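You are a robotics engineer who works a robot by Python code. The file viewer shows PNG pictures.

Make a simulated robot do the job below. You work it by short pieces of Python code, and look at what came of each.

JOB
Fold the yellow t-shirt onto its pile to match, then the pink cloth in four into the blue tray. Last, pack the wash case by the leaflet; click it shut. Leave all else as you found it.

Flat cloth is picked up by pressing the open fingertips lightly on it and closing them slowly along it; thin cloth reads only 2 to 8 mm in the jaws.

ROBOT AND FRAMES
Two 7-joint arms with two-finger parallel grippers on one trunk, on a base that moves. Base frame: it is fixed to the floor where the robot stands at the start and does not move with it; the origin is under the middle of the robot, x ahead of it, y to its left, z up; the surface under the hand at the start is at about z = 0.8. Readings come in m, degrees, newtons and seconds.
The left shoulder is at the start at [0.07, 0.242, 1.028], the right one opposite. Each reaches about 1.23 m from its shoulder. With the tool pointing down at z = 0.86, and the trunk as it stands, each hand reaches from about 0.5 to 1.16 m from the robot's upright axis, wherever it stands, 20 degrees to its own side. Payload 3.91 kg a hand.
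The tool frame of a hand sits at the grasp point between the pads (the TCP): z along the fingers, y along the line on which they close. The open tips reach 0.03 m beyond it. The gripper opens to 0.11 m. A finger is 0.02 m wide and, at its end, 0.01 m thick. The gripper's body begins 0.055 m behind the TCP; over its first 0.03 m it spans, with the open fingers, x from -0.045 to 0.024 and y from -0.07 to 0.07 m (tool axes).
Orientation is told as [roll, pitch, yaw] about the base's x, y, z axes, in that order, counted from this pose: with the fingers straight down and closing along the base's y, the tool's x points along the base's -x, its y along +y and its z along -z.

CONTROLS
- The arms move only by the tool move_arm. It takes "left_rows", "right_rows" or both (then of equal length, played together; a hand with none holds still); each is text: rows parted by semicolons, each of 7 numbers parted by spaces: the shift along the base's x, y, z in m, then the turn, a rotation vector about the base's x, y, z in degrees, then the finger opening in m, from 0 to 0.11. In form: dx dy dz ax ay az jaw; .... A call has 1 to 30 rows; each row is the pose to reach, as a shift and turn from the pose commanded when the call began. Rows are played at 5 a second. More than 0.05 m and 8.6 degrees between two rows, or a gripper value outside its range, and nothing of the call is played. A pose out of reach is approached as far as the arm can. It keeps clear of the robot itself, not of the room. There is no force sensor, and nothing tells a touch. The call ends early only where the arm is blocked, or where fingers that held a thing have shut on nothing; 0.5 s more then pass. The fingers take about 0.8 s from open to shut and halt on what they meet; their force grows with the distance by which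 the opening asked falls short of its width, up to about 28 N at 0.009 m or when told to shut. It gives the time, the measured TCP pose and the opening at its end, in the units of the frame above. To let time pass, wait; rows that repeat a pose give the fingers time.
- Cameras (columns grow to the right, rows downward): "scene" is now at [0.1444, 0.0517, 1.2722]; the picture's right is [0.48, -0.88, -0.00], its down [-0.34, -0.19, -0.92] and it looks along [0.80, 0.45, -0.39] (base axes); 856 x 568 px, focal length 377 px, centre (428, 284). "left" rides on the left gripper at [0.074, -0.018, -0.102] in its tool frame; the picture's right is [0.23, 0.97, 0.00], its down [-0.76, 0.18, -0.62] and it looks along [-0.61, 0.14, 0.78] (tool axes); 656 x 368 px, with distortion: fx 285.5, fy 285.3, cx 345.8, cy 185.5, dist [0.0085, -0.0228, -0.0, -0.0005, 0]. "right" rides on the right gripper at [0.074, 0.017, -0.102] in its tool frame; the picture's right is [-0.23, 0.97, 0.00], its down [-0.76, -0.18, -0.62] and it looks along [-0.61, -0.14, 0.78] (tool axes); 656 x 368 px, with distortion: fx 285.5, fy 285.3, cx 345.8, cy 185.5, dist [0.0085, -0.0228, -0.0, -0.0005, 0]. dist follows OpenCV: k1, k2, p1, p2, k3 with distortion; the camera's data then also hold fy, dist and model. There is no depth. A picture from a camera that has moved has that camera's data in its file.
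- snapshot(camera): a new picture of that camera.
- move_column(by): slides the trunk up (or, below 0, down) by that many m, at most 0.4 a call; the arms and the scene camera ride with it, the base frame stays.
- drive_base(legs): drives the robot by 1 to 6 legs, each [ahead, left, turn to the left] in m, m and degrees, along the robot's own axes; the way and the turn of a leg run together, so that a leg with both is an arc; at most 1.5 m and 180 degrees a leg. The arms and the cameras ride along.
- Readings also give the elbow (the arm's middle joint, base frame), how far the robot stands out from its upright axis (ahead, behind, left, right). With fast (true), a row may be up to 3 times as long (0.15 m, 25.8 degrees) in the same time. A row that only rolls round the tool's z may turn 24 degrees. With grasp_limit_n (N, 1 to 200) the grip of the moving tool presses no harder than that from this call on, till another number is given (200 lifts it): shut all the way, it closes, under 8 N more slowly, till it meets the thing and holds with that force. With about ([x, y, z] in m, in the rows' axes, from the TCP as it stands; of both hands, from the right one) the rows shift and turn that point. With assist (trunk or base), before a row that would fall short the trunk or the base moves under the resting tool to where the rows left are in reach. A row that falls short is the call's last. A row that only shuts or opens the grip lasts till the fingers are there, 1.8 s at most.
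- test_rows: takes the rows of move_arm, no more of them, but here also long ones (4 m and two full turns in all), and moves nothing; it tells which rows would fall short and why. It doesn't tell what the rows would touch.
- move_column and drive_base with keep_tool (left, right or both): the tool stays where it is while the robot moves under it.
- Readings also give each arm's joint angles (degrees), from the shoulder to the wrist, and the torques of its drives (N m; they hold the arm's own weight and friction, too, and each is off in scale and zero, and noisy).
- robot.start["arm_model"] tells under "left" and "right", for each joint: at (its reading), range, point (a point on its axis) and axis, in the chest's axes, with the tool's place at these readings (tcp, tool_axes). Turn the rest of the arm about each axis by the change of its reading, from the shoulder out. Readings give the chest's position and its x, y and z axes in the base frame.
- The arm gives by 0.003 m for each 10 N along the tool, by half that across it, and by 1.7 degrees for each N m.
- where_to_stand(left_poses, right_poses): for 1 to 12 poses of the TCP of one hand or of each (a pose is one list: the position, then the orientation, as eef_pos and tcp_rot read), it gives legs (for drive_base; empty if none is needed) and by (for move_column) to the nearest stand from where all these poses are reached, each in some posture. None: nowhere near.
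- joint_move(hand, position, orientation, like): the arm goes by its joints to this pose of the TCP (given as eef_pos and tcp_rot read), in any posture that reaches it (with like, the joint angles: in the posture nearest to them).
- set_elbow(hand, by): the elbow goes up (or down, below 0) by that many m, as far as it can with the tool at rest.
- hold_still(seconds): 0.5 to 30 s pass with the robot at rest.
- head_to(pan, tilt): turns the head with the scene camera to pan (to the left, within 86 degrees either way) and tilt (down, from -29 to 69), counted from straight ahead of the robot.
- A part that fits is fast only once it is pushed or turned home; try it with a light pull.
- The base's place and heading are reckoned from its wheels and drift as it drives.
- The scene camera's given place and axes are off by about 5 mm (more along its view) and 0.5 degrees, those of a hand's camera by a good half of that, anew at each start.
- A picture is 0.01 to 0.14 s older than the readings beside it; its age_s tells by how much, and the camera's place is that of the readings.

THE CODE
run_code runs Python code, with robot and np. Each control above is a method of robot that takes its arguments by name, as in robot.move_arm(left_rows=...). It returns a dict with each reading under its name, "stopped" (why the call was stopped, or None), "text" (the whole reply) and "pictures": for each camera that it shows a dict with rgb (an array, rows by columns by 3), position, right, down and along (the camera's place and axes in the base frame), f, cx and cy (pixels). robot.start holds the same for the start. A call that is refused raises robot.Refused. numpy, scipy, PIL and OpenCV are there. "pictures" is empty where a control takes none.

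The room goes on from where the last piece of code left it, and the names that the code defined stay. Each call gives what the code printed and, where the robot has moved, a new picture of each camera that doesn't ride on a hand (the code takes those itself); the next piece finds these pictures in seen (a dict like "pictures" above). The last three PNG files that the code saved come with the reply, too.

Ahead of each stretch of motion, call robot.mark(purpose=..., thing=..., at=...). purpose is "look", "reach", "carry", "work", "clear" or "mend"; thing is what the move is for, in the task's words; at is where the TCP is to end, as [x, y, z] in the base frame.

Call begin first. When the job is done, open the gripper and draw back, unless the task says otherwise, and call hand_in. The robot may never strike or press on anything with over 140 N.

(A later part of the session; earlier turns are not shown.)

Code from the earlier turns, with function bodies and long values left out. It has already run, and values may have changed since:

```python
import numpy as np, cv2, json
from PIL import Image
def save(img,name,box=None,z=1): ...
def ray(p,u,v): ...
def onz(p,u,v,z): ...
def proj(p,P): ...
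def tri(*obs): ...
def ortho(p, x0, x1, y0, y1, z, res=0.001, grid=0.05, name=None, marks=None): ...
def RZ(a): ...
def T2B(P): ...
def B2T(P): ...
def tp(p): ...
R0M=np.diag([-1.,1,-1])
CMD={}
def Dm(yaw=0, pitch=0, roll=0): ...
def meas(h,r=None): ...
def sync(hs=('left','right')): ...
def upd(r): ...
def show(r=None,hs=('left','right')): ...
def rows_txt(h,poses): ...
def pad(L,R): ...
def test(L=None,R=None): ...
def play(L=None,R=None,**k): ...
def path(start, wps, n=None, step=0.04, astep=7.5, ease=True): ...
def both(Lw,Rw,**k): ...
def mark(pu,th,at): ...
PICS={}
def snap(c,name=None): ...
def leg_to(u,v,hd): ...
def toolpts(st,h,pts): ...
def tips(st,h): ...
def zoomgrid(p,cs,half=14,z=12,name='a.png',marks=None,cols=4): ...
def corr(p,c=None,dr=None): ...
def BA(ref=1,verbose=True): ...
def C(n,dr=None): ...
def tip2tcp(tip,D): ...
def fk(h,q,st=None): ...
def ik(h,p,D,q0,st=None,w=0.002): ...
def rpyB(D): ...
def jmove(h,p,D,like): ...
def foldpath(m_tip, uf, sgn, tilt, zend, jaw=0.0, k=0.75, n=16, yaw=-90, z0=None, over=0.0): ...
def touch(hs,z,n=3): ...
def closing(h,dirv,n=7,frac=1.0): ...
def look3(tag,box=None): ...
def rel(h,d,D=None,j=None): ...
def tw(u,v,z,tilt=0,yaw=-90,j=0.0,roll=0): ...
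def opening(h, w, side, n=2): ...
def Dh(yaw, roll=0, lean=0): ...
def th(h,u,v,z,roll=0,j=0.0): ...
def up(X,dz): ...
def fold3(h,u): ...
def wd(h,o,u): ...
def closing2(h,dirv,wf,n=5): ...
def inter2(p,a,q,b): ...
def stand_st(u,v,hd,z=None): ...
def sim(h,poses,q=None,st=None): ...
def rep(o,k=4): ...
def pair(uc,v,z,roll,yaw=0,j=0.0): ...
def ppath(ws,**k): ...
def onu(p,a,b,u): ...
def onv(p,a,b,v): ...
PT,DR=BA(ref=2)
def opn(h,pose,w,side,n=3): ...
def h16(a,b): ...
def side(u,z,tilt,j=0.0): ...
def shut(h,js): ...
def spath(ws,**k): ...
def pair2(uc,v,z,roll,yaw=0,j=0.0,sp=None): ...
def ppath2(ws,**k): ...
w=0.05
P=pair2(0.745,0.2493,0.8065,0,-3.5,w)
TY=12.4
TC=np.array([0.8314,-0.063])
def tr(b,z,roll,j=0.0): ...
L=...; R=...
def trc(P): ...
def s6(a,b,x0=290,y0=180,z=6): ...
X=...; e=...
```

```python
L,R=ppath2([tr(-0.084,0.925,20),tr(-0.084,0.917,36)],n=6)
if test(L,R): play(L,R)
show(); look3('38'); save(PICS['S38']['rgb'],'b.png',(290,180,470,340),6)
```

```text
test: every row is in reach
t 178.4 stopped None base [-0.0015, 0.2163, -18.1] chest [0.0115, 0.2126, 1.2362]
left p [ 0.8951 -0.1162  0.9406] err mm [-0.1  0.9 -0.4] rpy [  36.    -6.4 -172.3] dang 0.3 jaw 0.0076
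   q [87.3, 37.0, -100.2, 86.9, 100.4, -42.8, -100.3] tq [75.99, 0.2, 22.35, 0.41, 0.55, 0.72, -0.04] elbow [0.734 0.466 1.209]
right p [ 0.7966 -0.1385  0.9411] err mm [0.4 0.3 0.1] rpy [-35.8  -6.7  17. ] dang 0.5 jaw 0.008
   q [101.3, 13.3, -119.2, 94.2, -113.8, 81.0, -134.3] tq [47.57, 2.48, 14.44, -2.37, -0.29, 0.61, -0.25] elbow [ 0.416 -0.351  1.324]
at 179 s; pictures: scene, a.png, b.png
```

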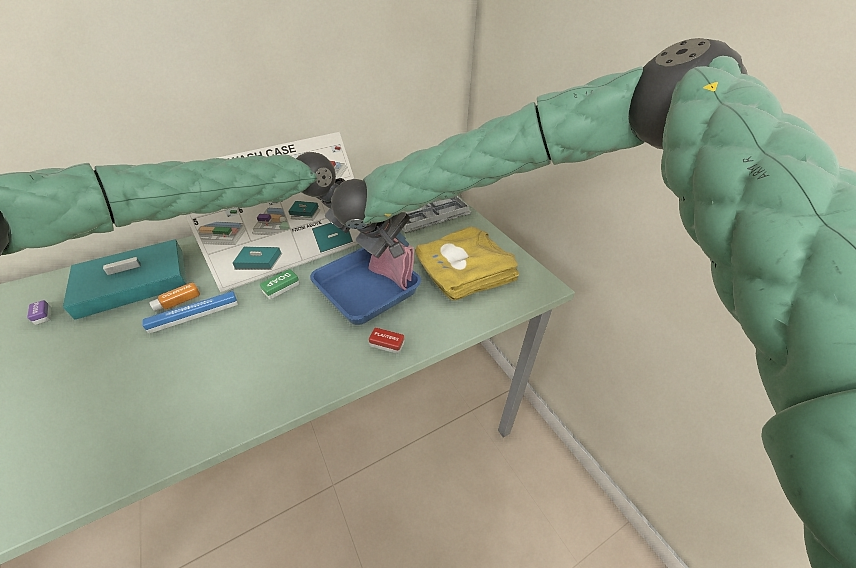

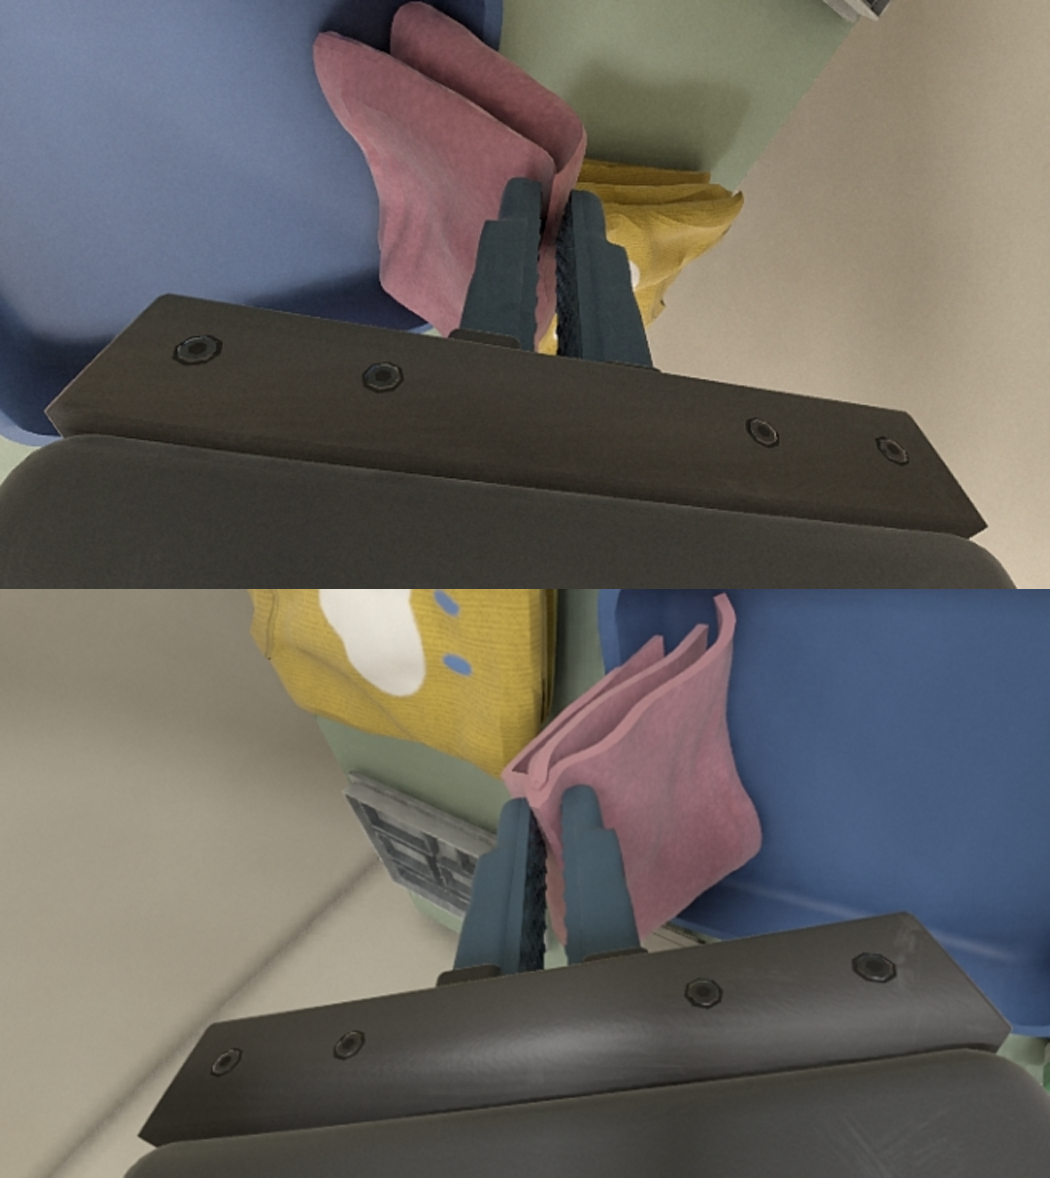

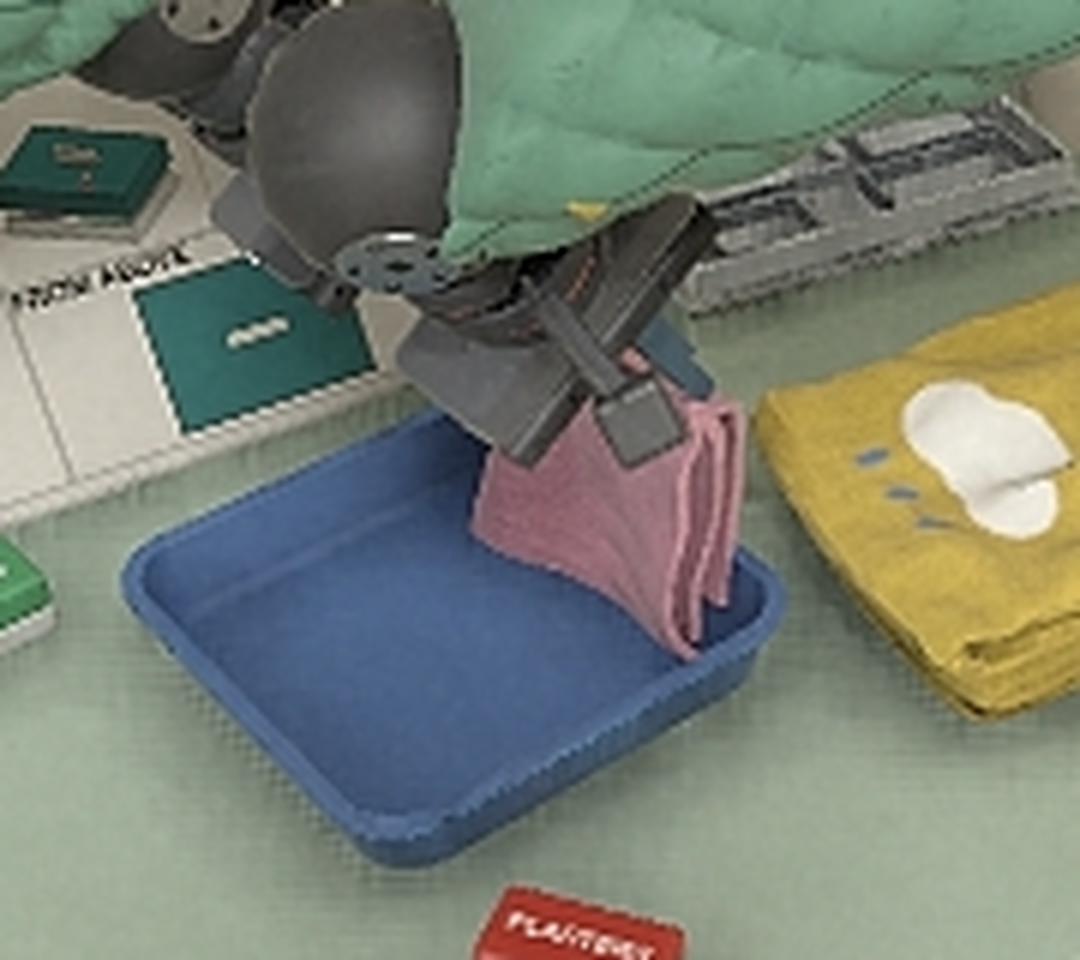

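```python
for nm,o in (('lead far',[(C('S38'),*s6(474,532)),(C('PL38'),*h16(315,52)),(C('PR38'),*h16(761,845))]),
             ('lead near',[(C('S38'),*s6(690,658)),(C('PR38'),*h16(720,597))]),
             ('trail near',[(C('S38'),*s6(722,605)),(C('PR38'),*h16(657,637))])):
    X,e=tri(*o); print(nm,trc(X),e)
```

```text
lead far [ 0.0505 -0.0423  0.809 ] [0.0015, 0.0005, 0.0014]
lead near [-0.0735 -0.0657  0.8105] [0.0018, 0.0018]
trail near [-0.0629 -0.09    0.8181] [0.0006, 0.0006]
at 179 s; pictures: none, as the robot has not moved
```

```python
L1,R1=ppath2([tr(-0.06,0.948,25),tr(0.03,0.966,8),tr(0.122,0.958,-5),tr(0.128,0.932,-10)],n=14)
A=[pair2(*tr(*x)) for x in((0.085,0.914,-14),(0.04,0.892,-18),(0.005,0.871,-20))]
L2=path(L1[-1],[a[0] for a in A],n=8); R2=path(R1[-1],[a[1] for a in A],n=8)
X=[pair2(*tr(-0.044,0.823,-21))]
rep(sim('right',R1+R2+[x[1] for x in X]),8)
mark('carry','pink cloth',X[0][1][0])
if test(L1+L2+[x[0] for x in X],R1+R2+[x[1] for x in X]): play(L1+L2,R1+R2)
show(); look3('39'); save(PICS['S39']['rgb'],'b.png',(290,180,470,340),6)
```

```text
[ 101.   14. -118.   94. -112.   81. -136.] 0.0 [ 0.418 -0.359  1.322]
   [  97.   16. -104.   97.  -92.   74. -137.] 0.0 [ 0.413 -0.371  1.292]
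   [  89.   19.  -99.   94.  -86.   66. -144.] 0.0 [ 0.395 -0.397  1.216]
   [  80.   25.  -97.   83.  -79.   64. -164.] 0.0 [ 0.348 -0.434  1.143]
test: every row is in reach
t 183.9 stopped None base [-0.0015, 0.2162, -18.1] chest [0.0115, 0.2104, 1.2328]
left p [ 0.8819 -0.0576  0.8975] err mm [-0.1 -0.5 -1.4] rpy [ -20.1   -7.5 -164.8] dang 0.1 jaw 0.0068
   q [94.2, 22.1, -114.8, 71.5, 107.4, -89.4, -94.6] tq [84.43, -1.43, 18.6, -3.82, 0.46, -0.71, 0.05] elbow [0.734 0.328 1.256]
right p [ 0.7829 -0.0799  0.8984] err mm [-0.2 -1.  -0.5] rpy [20.6 -7.3  9.5] dang 0.5 jaw 0.0072
   q [83.8, 24.0, -97.2, 88.4, -80.2, 64.1, -156.6] tq [51.73, 0.92, 15.64, 2.11, 0.4, -0.18, 0.19] elbow [ 0.356 -0.425  1.174]
at 184 s; pictures: scene, a.png, b.png
```

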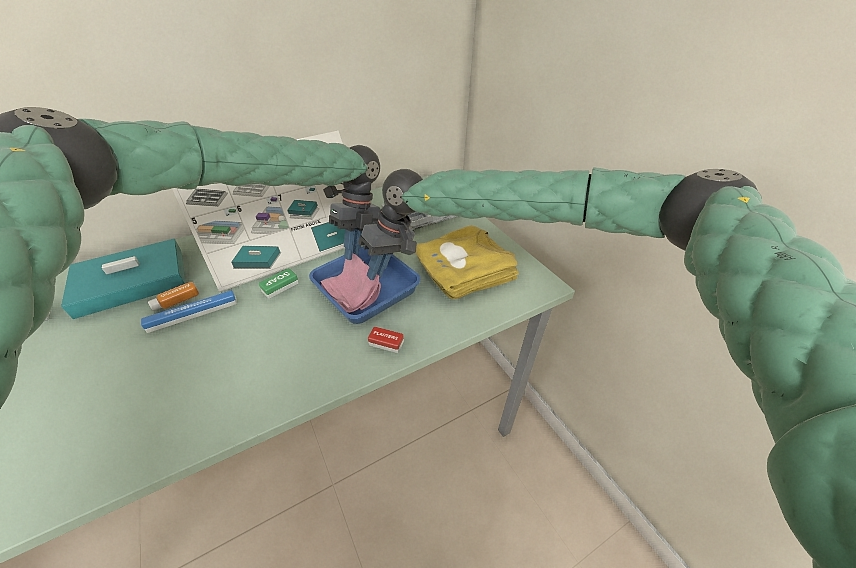

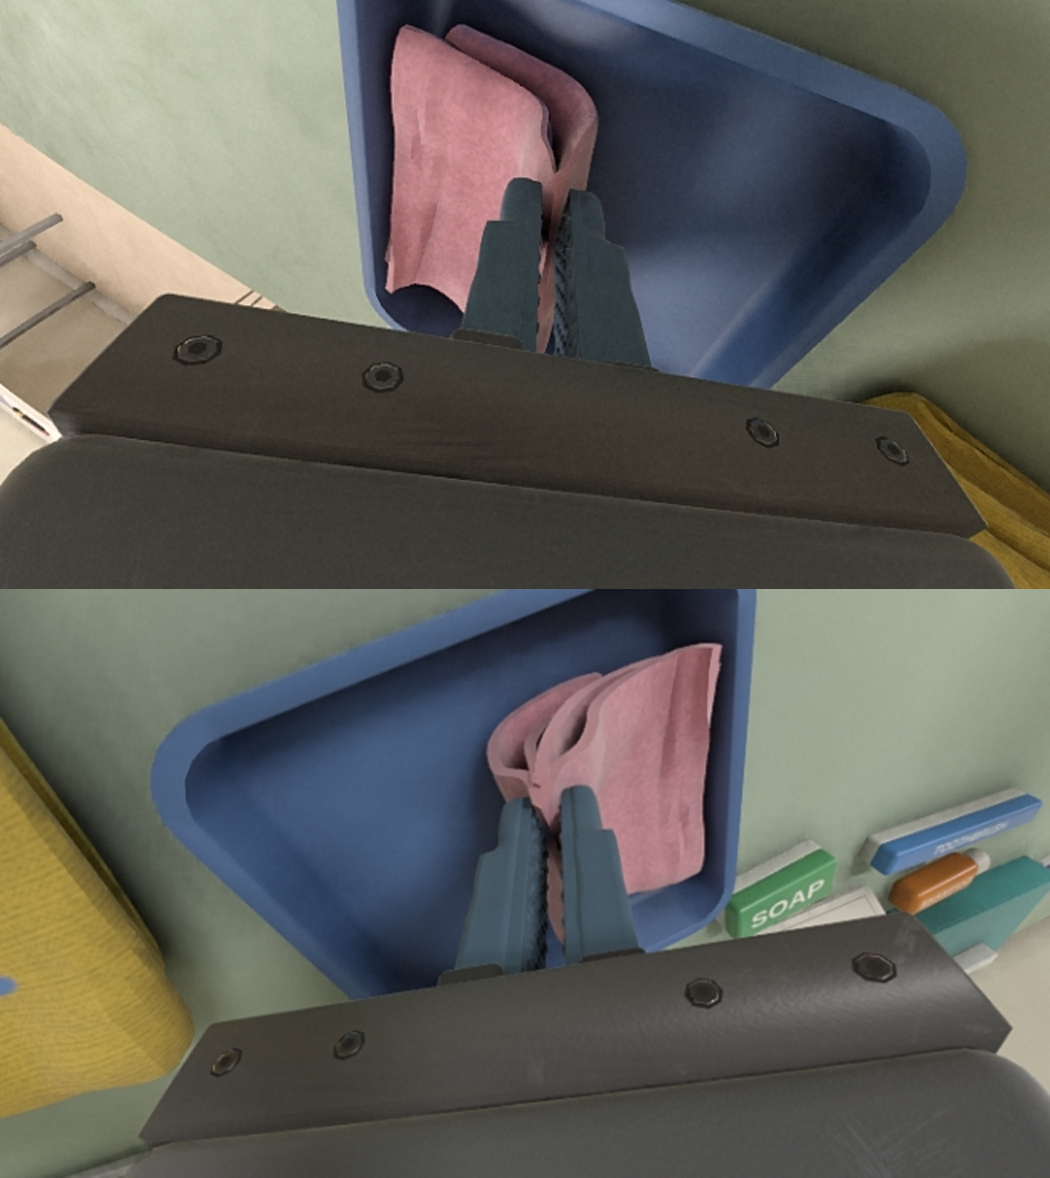

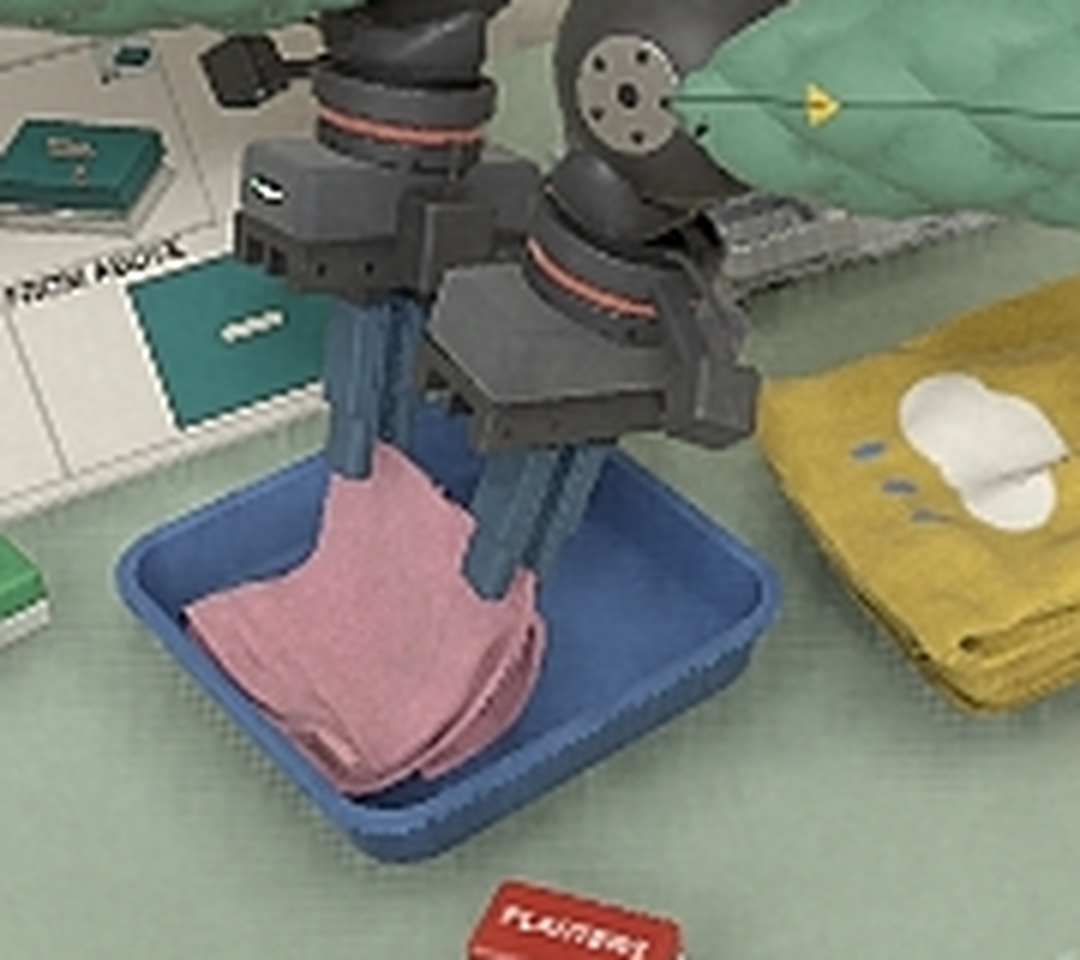

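```python
L,R=ppath2([tr(-0.028,0.849,-21),tr(-0.047,0.826,-22)],n=6)
if test(L,R): play(L,R)
show(); look3('40'); save(PICS['S40']['rgb'],'b.png',(290,180,470,340),6)
```

```text
test: every row is in reach
t 186.2 stopped None base [-0.0015, 0.2162, -18.1] chest [0.0112, 0.2096, 1.2346]
left p [ 0.893  -0.109   0.8531] err mm [-0.3 -0.1 -0.4] rpy [ -22.1   -7.3 -164.7] dang 0.2 jaw 0.0068
   q [89.9, 14.2, -115.6, 59.3, 107.6, -90.4, -98.2] tq [86.81, 0.77, 16.41, -6.3, 0.06, -0.25, -0.05] elbow [0.719 0.255 1.218]
right p [ 0.7949 -0.131   0.854 ] err mm [ 0.5 -0.4  0.5] rpy [22.3 -7.3  9.3] dang 0.2 jaw 0.0072
   q [80.1, 25.3, -96.4, 82.7, -78.6, 63.7, -164.6] tq [50.49, 1.67, 17.33, 1.9, 0.42, -0.18, -0.22] elbow [ 0.343 -0.432  1.145]
at 186 s; pictures: scene, a.png, b.png
```

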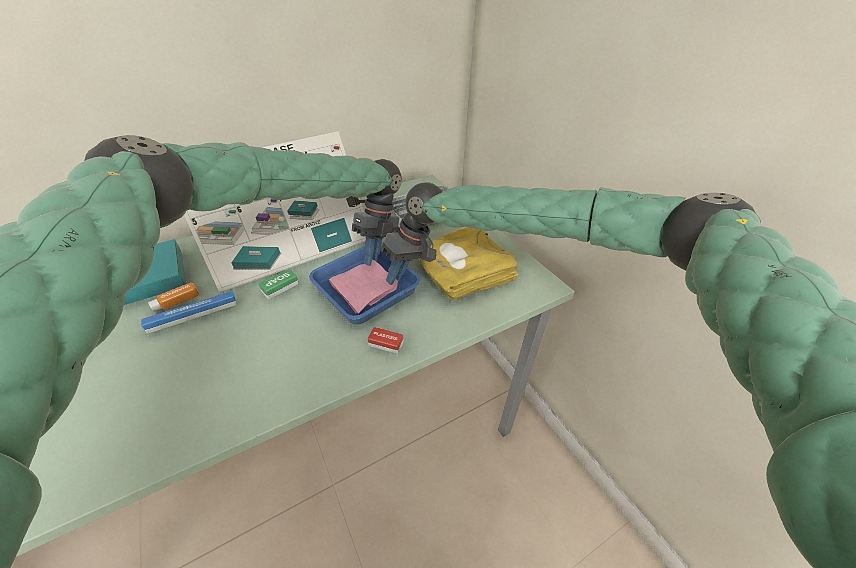

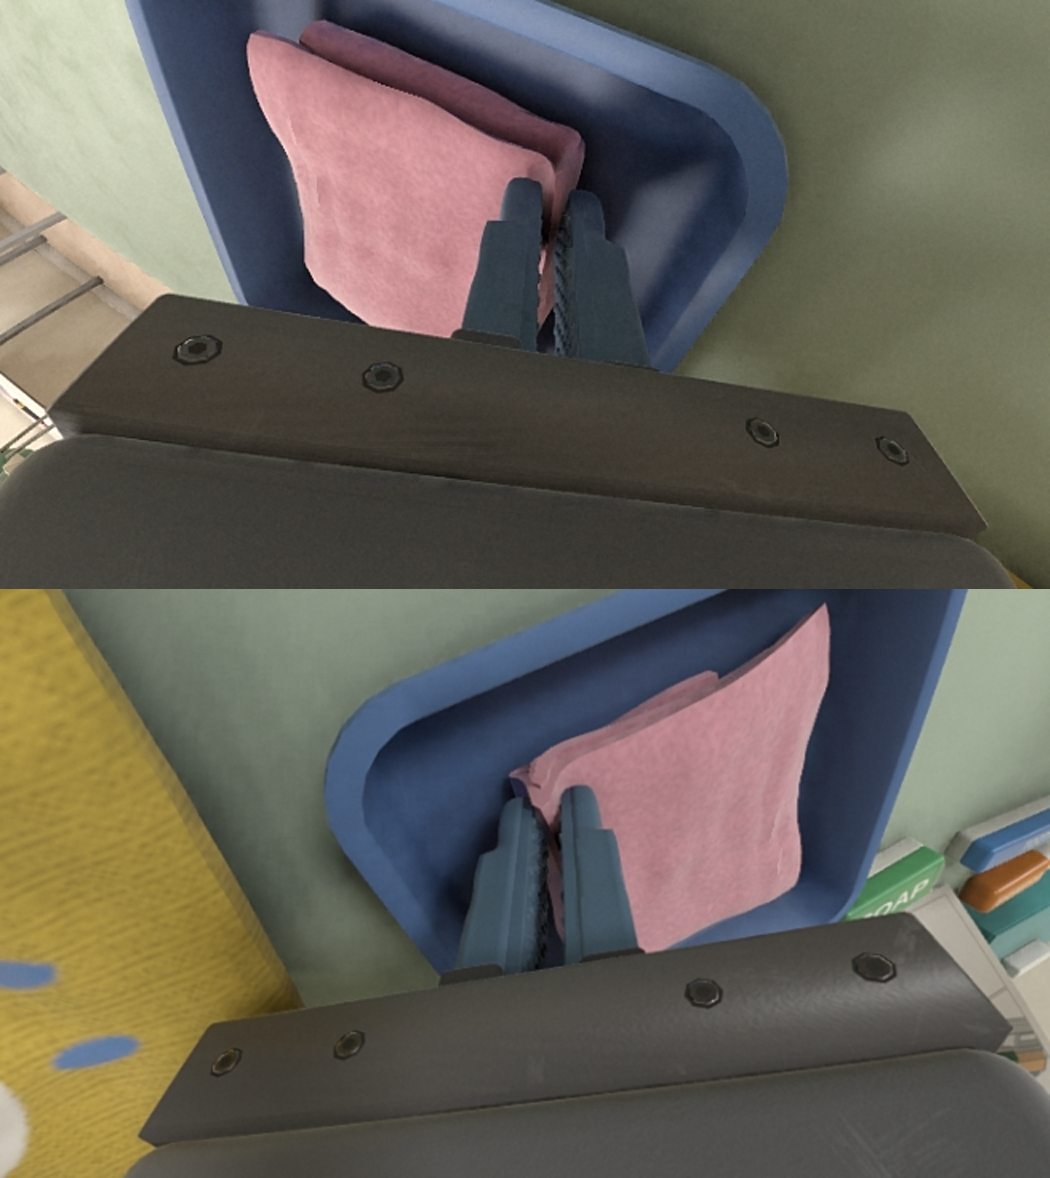

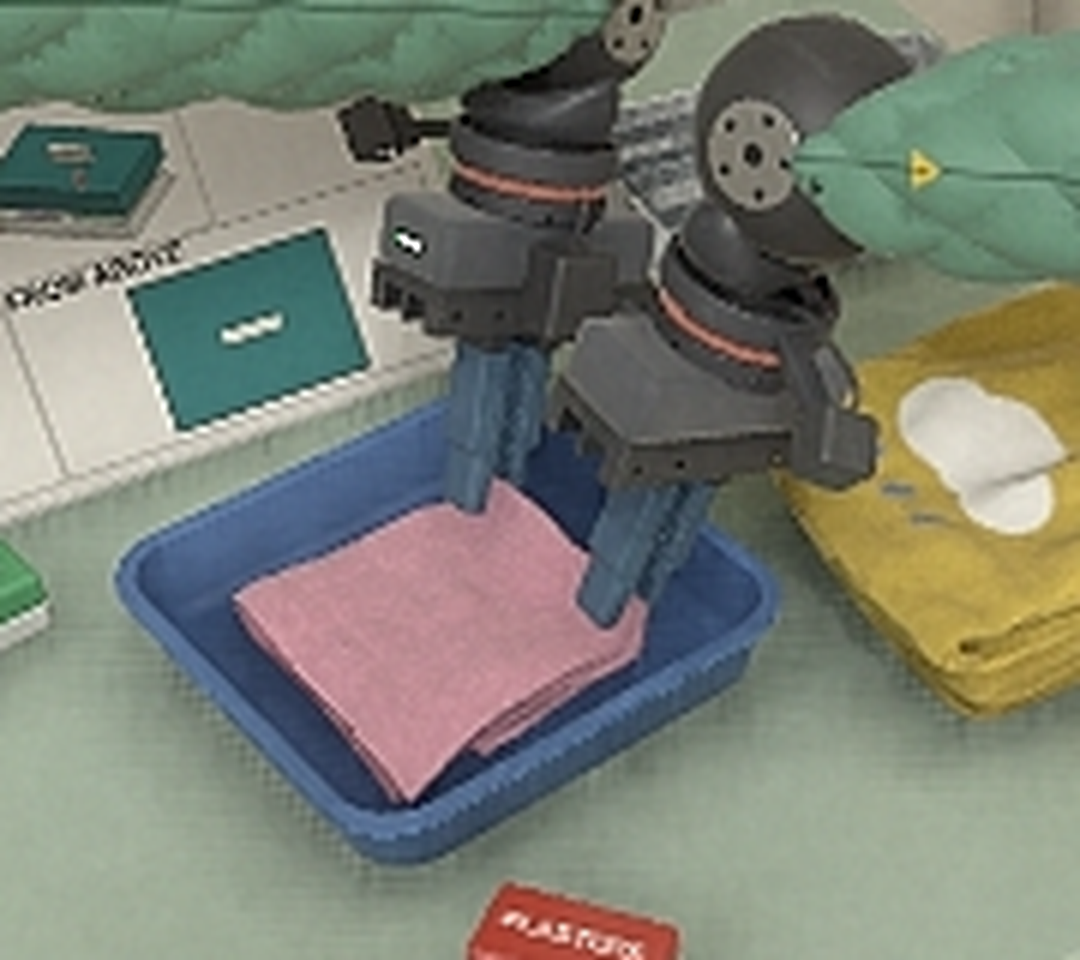

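```python
for nm,o in (('top near',[(C('S40'),*s6(408,800)),(C('PR40'),*h16(826,606))]),
             ('low near',[(C('S40'),*s6(476,750)),(C('PR40'),*h16(717,675))]),
             ('top far',[(C('S40'),*s6(237,597)),(C('PL40'),*h16(250,37)),(C('PR40'),*h16(797,886))])):
    X,e=tri(*o); print(nm,trc(X),e)
print('low far',trc(onz(C('PL40'),*h16(318,21),0.811)),trc(onz(C('S40'),*s6(238,616),0.811)))
save(PICS['PR40']['rgb'],'a.png',(290,0,550,160),5); save(PICS['PR39']['rgb'],'b.png',(280,10,480,170),6); save(PICS['S40']['rgb'],'c.png',(335,270,410,325),16)
```

```text
top near [-0.0707  0.0693  0.8154] [0.0002, 0.0002]
low near [-0.0588  0.0305  0.8074] [0.0002, 0.0002]
top far [0.06   0.0658 0.8286] [0.0016, 0.0013, 0.0015]
low far [0.0669 0.0534 0.811 ] [0.0668 0.0628 0.811 ]
at 186 s; pictures: a.png, b.png, c.png
```

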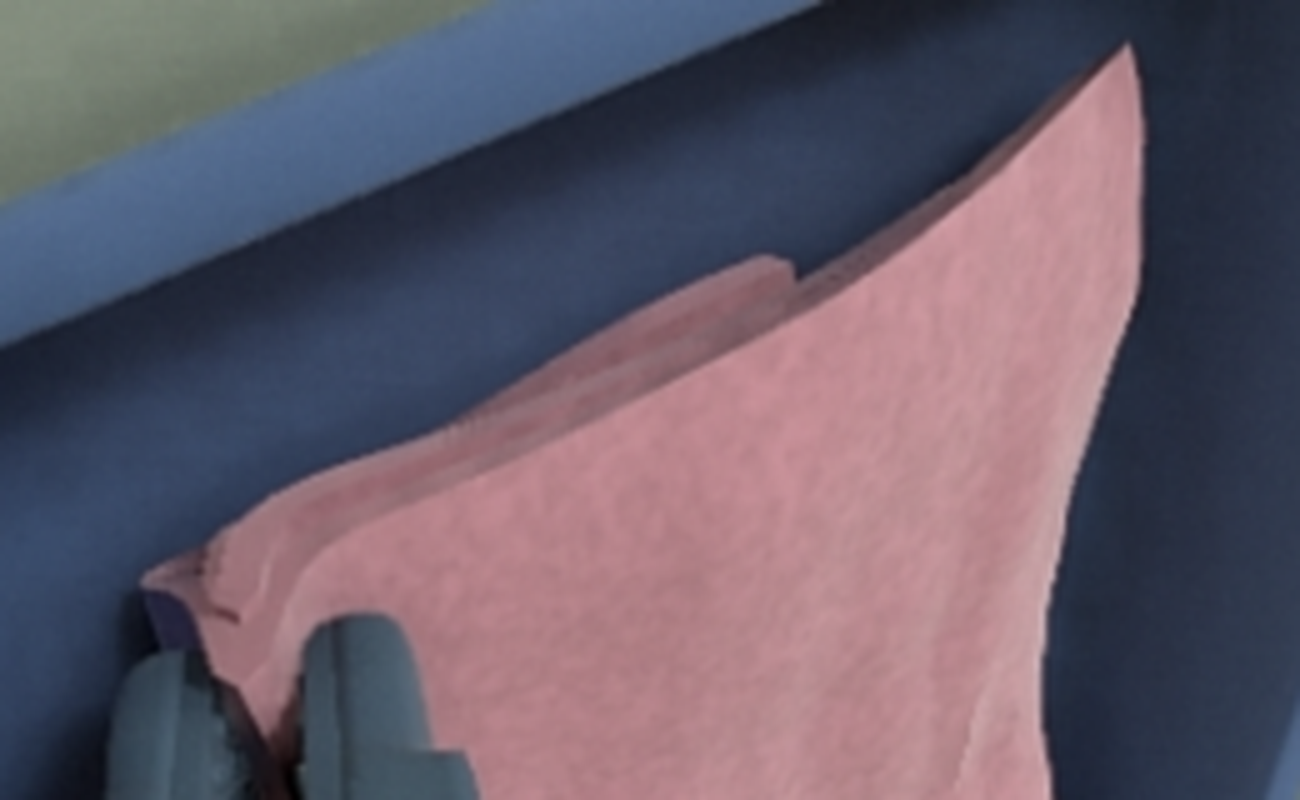

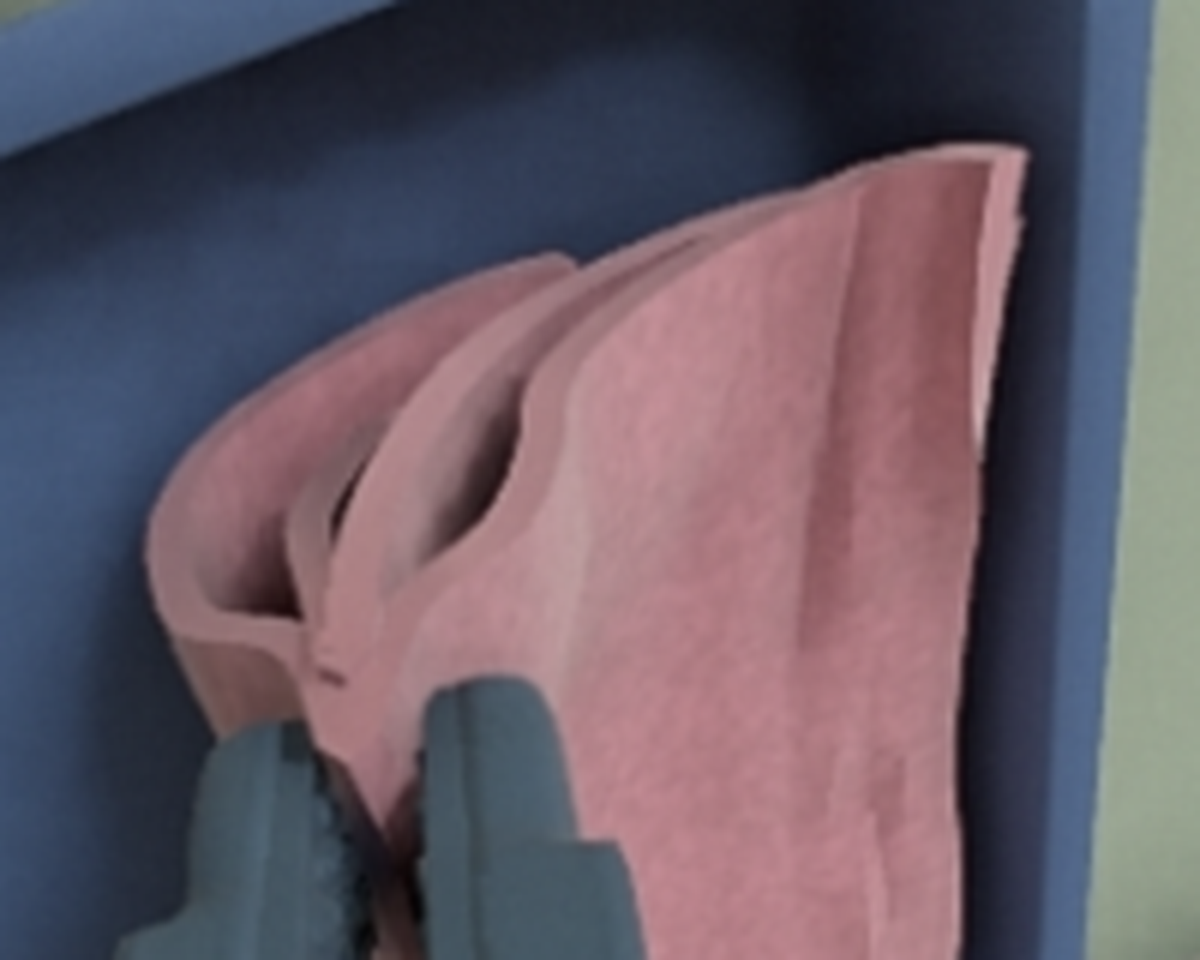

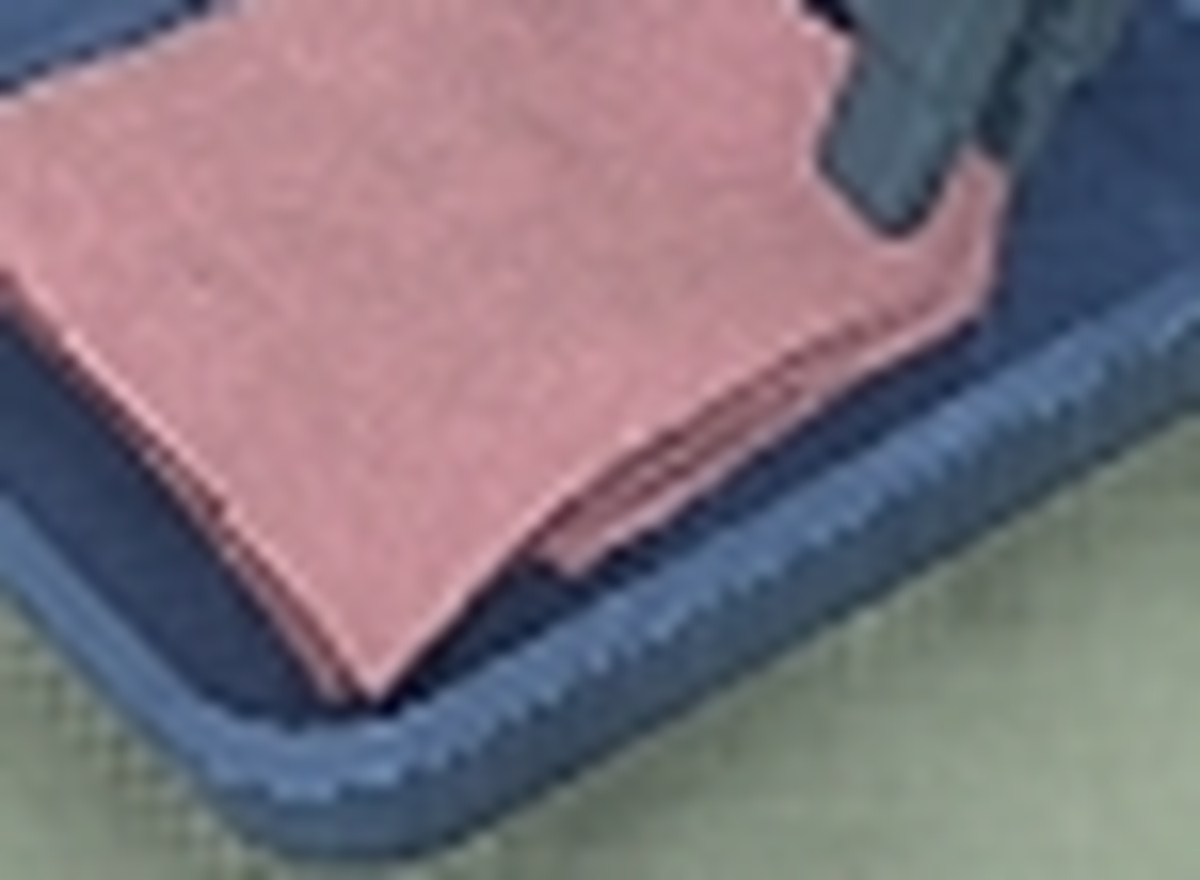

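```python
L,R=ppath2([tr(-0.046,0.822,-22)],n=1)
Lo=opn('left',L[-1],0.03,1); Ro=opn('right',R[-1],0.03,-1)
def back(pose,d): 
    p,D,j=pose; return (p-d*(D.as_matrix()@R0M)[:,2],D,j)
P=pair2(*tr(-0.035,0.875,-8,0.03))
Lw=path(Lo[-1],[back(Lo[-1],0.03),P[0]],n=5); Rw=path(Ro[-1],[back(Ro[-1],0.03),P[1]],n=5)
mark('clear','pink cloth',Rw[-1][0])
if test(L+Lo+Lw,R+Ro+Rw): play(L+Lo+Lw,R+Ro+Rw)
show(); look3('41'); save(PICS['S41']['rgb'],'b.png',(300,225,430,330),9)
```

```text
test: every row is in reach
t 189.2 stopped None base [-0.0015, 0.2163, -18.1] chest [0.0114, 0.2107, 1.2274]
left p [ 0.8886 -0.0894  0.904 ] err mm [-0.7  0.9 -0.4] rpy [  -8.    -7.9 -166.7] dang 0.2 jaw 0.0304
   q [94.4, 23.5, -112.3, 73.0, 107.2, -79.9, -95.7] tq [81.02, -2.73, 20.93, -3.41, 0.62, -0.28, 0.02] elbow [0.735 0.342 1.253]
right p [ 0.7904 -0.1112  0.905 ] err mm [0.1 0.9 0.6] rpy [ 8.6 -8.  11. ] dang 0.6 jaw 0.03
   q [88.3, 23.6, -101.3, 89.4, -88.1, 66.6, -152.7] tq [51.17, 0.18, 15.35, 1.82, 0.29, -0.28, 0.14] elbow [ 0.361 -0.424  1.206]
at 189 s; pictures: scene, a.png, b.png
```

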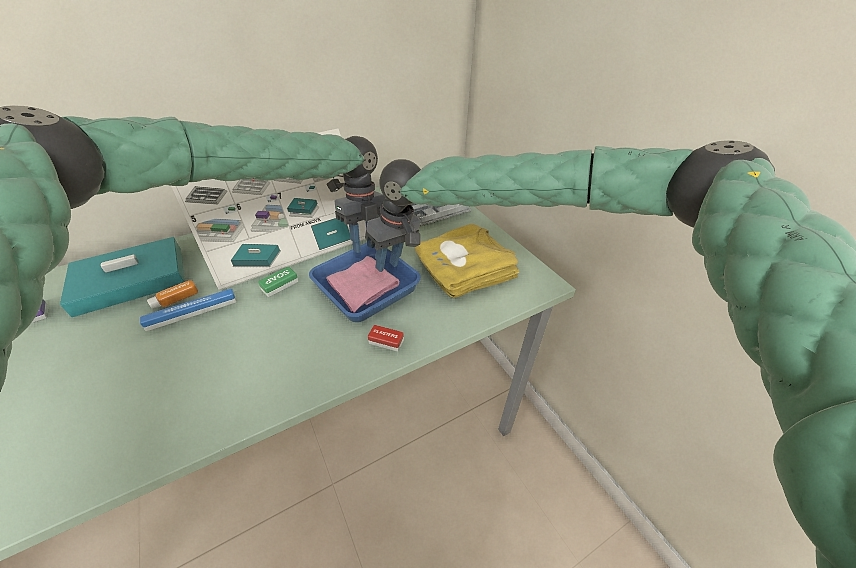

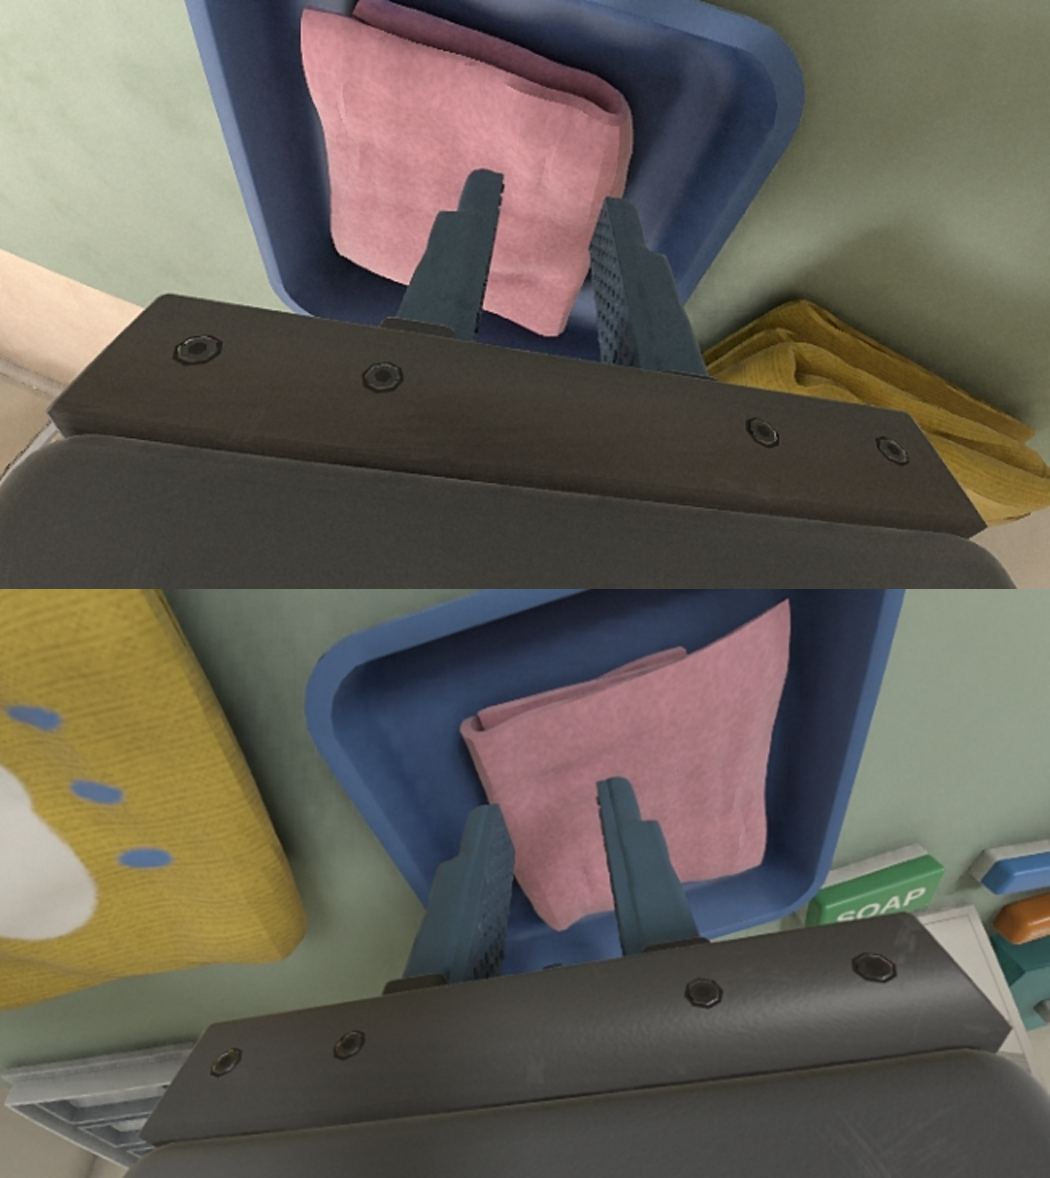

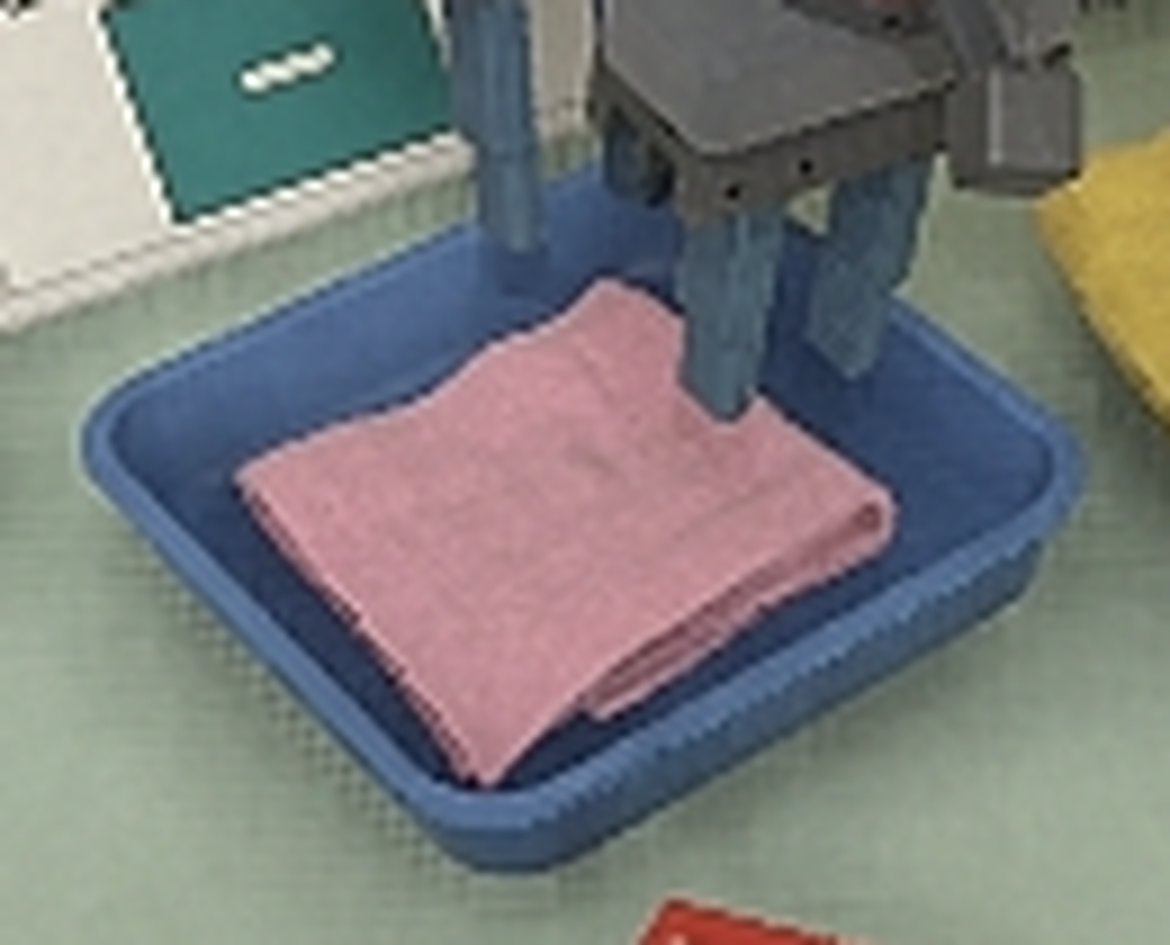

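```python
def intray(p):
    q=dict(p); Rz=RZ(-np.radians(TY)); q['position']=Rz@(p['position']-[*TC,0])
    for k in('right','down','along'): q[k]=Rz@p[k]
    return q
a=[ortho(intray(C(n)),-0.11,0.11,-0.11,0.11,0.815,res=0.00035,grid=0.02) for n in('PR41','PL41','S41')]
Image.fromarray(np.vstack([np.hstack(a[:2]),np.hstack([a[2],a[2]*0])])).save('a.png')
def s9(a,b): return s6(a,b,300,225,9)
for nm,o in (('top near',[(C('S41'),*s9(487,783)),(C('PR41'),*h16(789,600))]),
             ('low near',[(C('S41'),*s9(597,716)),(C('PR41'),*h16(684,649))]),
             ('fold near',[(C('S41'),*s9(890,497)),(C('PR41'),*h16(462,727)),(C('PL41'),*h16(560,335))]),
             ('top far',[(C('S41'),*s9(238,476)),(C('PL41'),*h16(302,12)),(C('PR41'),*h16(762,864))]),
             ('fold far',[(C('S41'),*s9(612,283)),(C('PL41'),*h16(620,120)),(C('PR41'),*h16(562,930))])):
    X,e=tri(*o); print(nm,trc(X),e)
```

```text
top near [-0.0668  0.0771  0.8144] [0.0001, 0.0001]
low near [-0.057   0.0383  0.8051] [0.0001, 0.0001]
fold near [-0.0638 -0.0561  0.8306] [0.0011, 0.0014, 0.0005]
top far [0.0638 0.0713 0.8269] [0.001, 0.0005, 0.0008]
fold far [ 0.0615 -0.0486  0.8328] [0.0024, 0.0011, 0.0015]
at 189 s; pictures: a.png
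```

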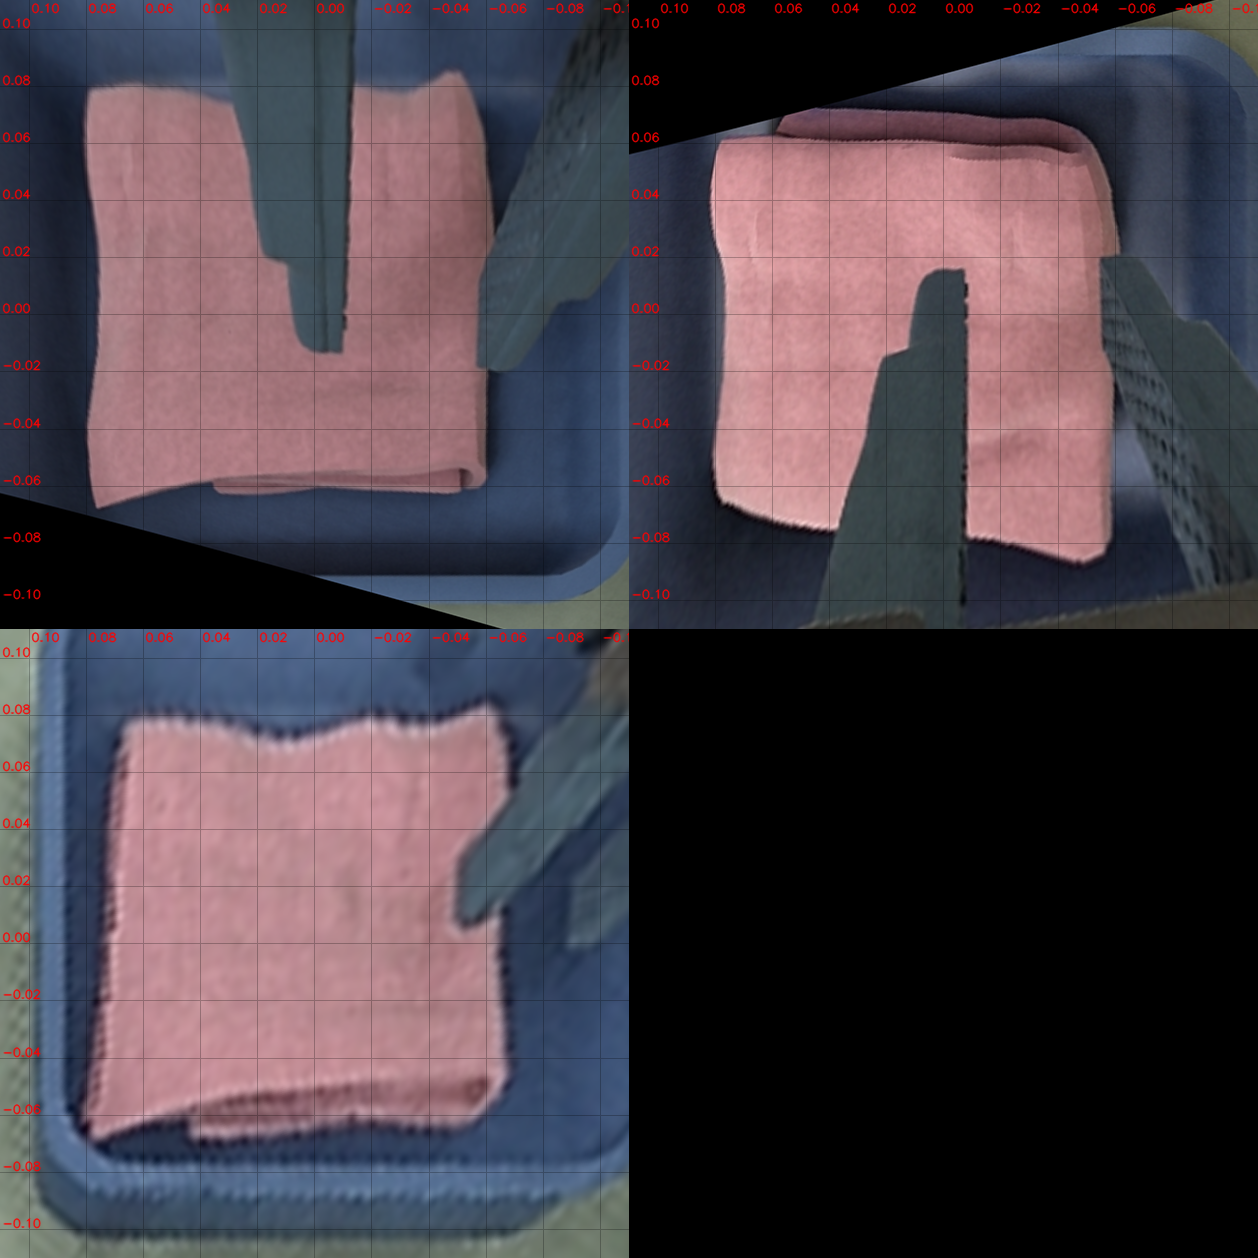

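```python
LF={'TL':{'S24':(539.5,144.5),'S25':(164,165),'S0':(471.5,208.3)},'TR':{'S24':(694.5,138.5),'S31':(342,133),'S30':(342.5,131)},
    'BL':{'S24':(539,262),'S25':(218,289),'S0':(456,318.5)},'BR':{'S24':(684.5,252),'S29':(372,238),'S0':(634,345.5)}}
def CC(n): 
    t=PICS[n]['st']['time']; return C(n,DR[0] if t<10 else DR[1] if t<120 else None)
LC={}
for k,d in LF.items():
    if k=='BR': d={a:b for a,b in d.items() if a!='S29'}
    X,e=tri(*[(CC(n),*uv) for n,uv in d.items()]); LC[k]=X; print(k,X.round(3),e)
def planeview(p,O,ex,ey,W,H,res):
    a,b=np.meshgrid(np.arange(0,W,res),np.arange(0,H,res)); P=O+a[...,None]*ex+b[...,None]*ey
    uv=proj(p,P).astype(np.float32); return cv2.remap(p['rgb'],uv[...,0],uv[...,1],cv2.INTER_CUBIC)
ex=(LC['TR']-LC['TL']+LC['BR']-LC['BL'])/2; W=np.linalg.norm(ex); ex/=W
ey=(LC['BL']-LC['TL']+LC['BR']-LC['TR'])/2; ey-=ex*(ey@ex); H=np.linalg.norm(ey); ey/=H
O=sum(LC.values())/4-ex*W/2-ey*H/2; print(W,H,ex,ey)
Image.fromarray(planeview(CC('S33'),O,ex,ey,W,H,0.00032)).save('a.png')
Image.fromarray(planeview(CC('PR19'),O,ex,ey,W,H,0.00032)).save('b.png')
Image.fromarray(planeview(CC('PR23'),O,ex,ey,W,H,0.00032)).save('c.png')
```

```text
TL [1.142 0.271 1.062] [0.001, 0.0036, 0.0028]
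TR [ 1.174 -0.154  1.059] [0.0017, 0.0009, 0.0018]
BL [0.986 0.26  0.806] [0.0011, 0.0003, 0.0011]
BR [ 1.012 -0.159  0.808] [0.0008, 0.0008]
0.42286443382636874 0.2991118225302511 [ 0.06833551 -0.99766185 -0.00104862] [-0.52893128 -0.03533826 -0.8479286 ]
at 189 s; pictures: a.png, b.png, c.png
```

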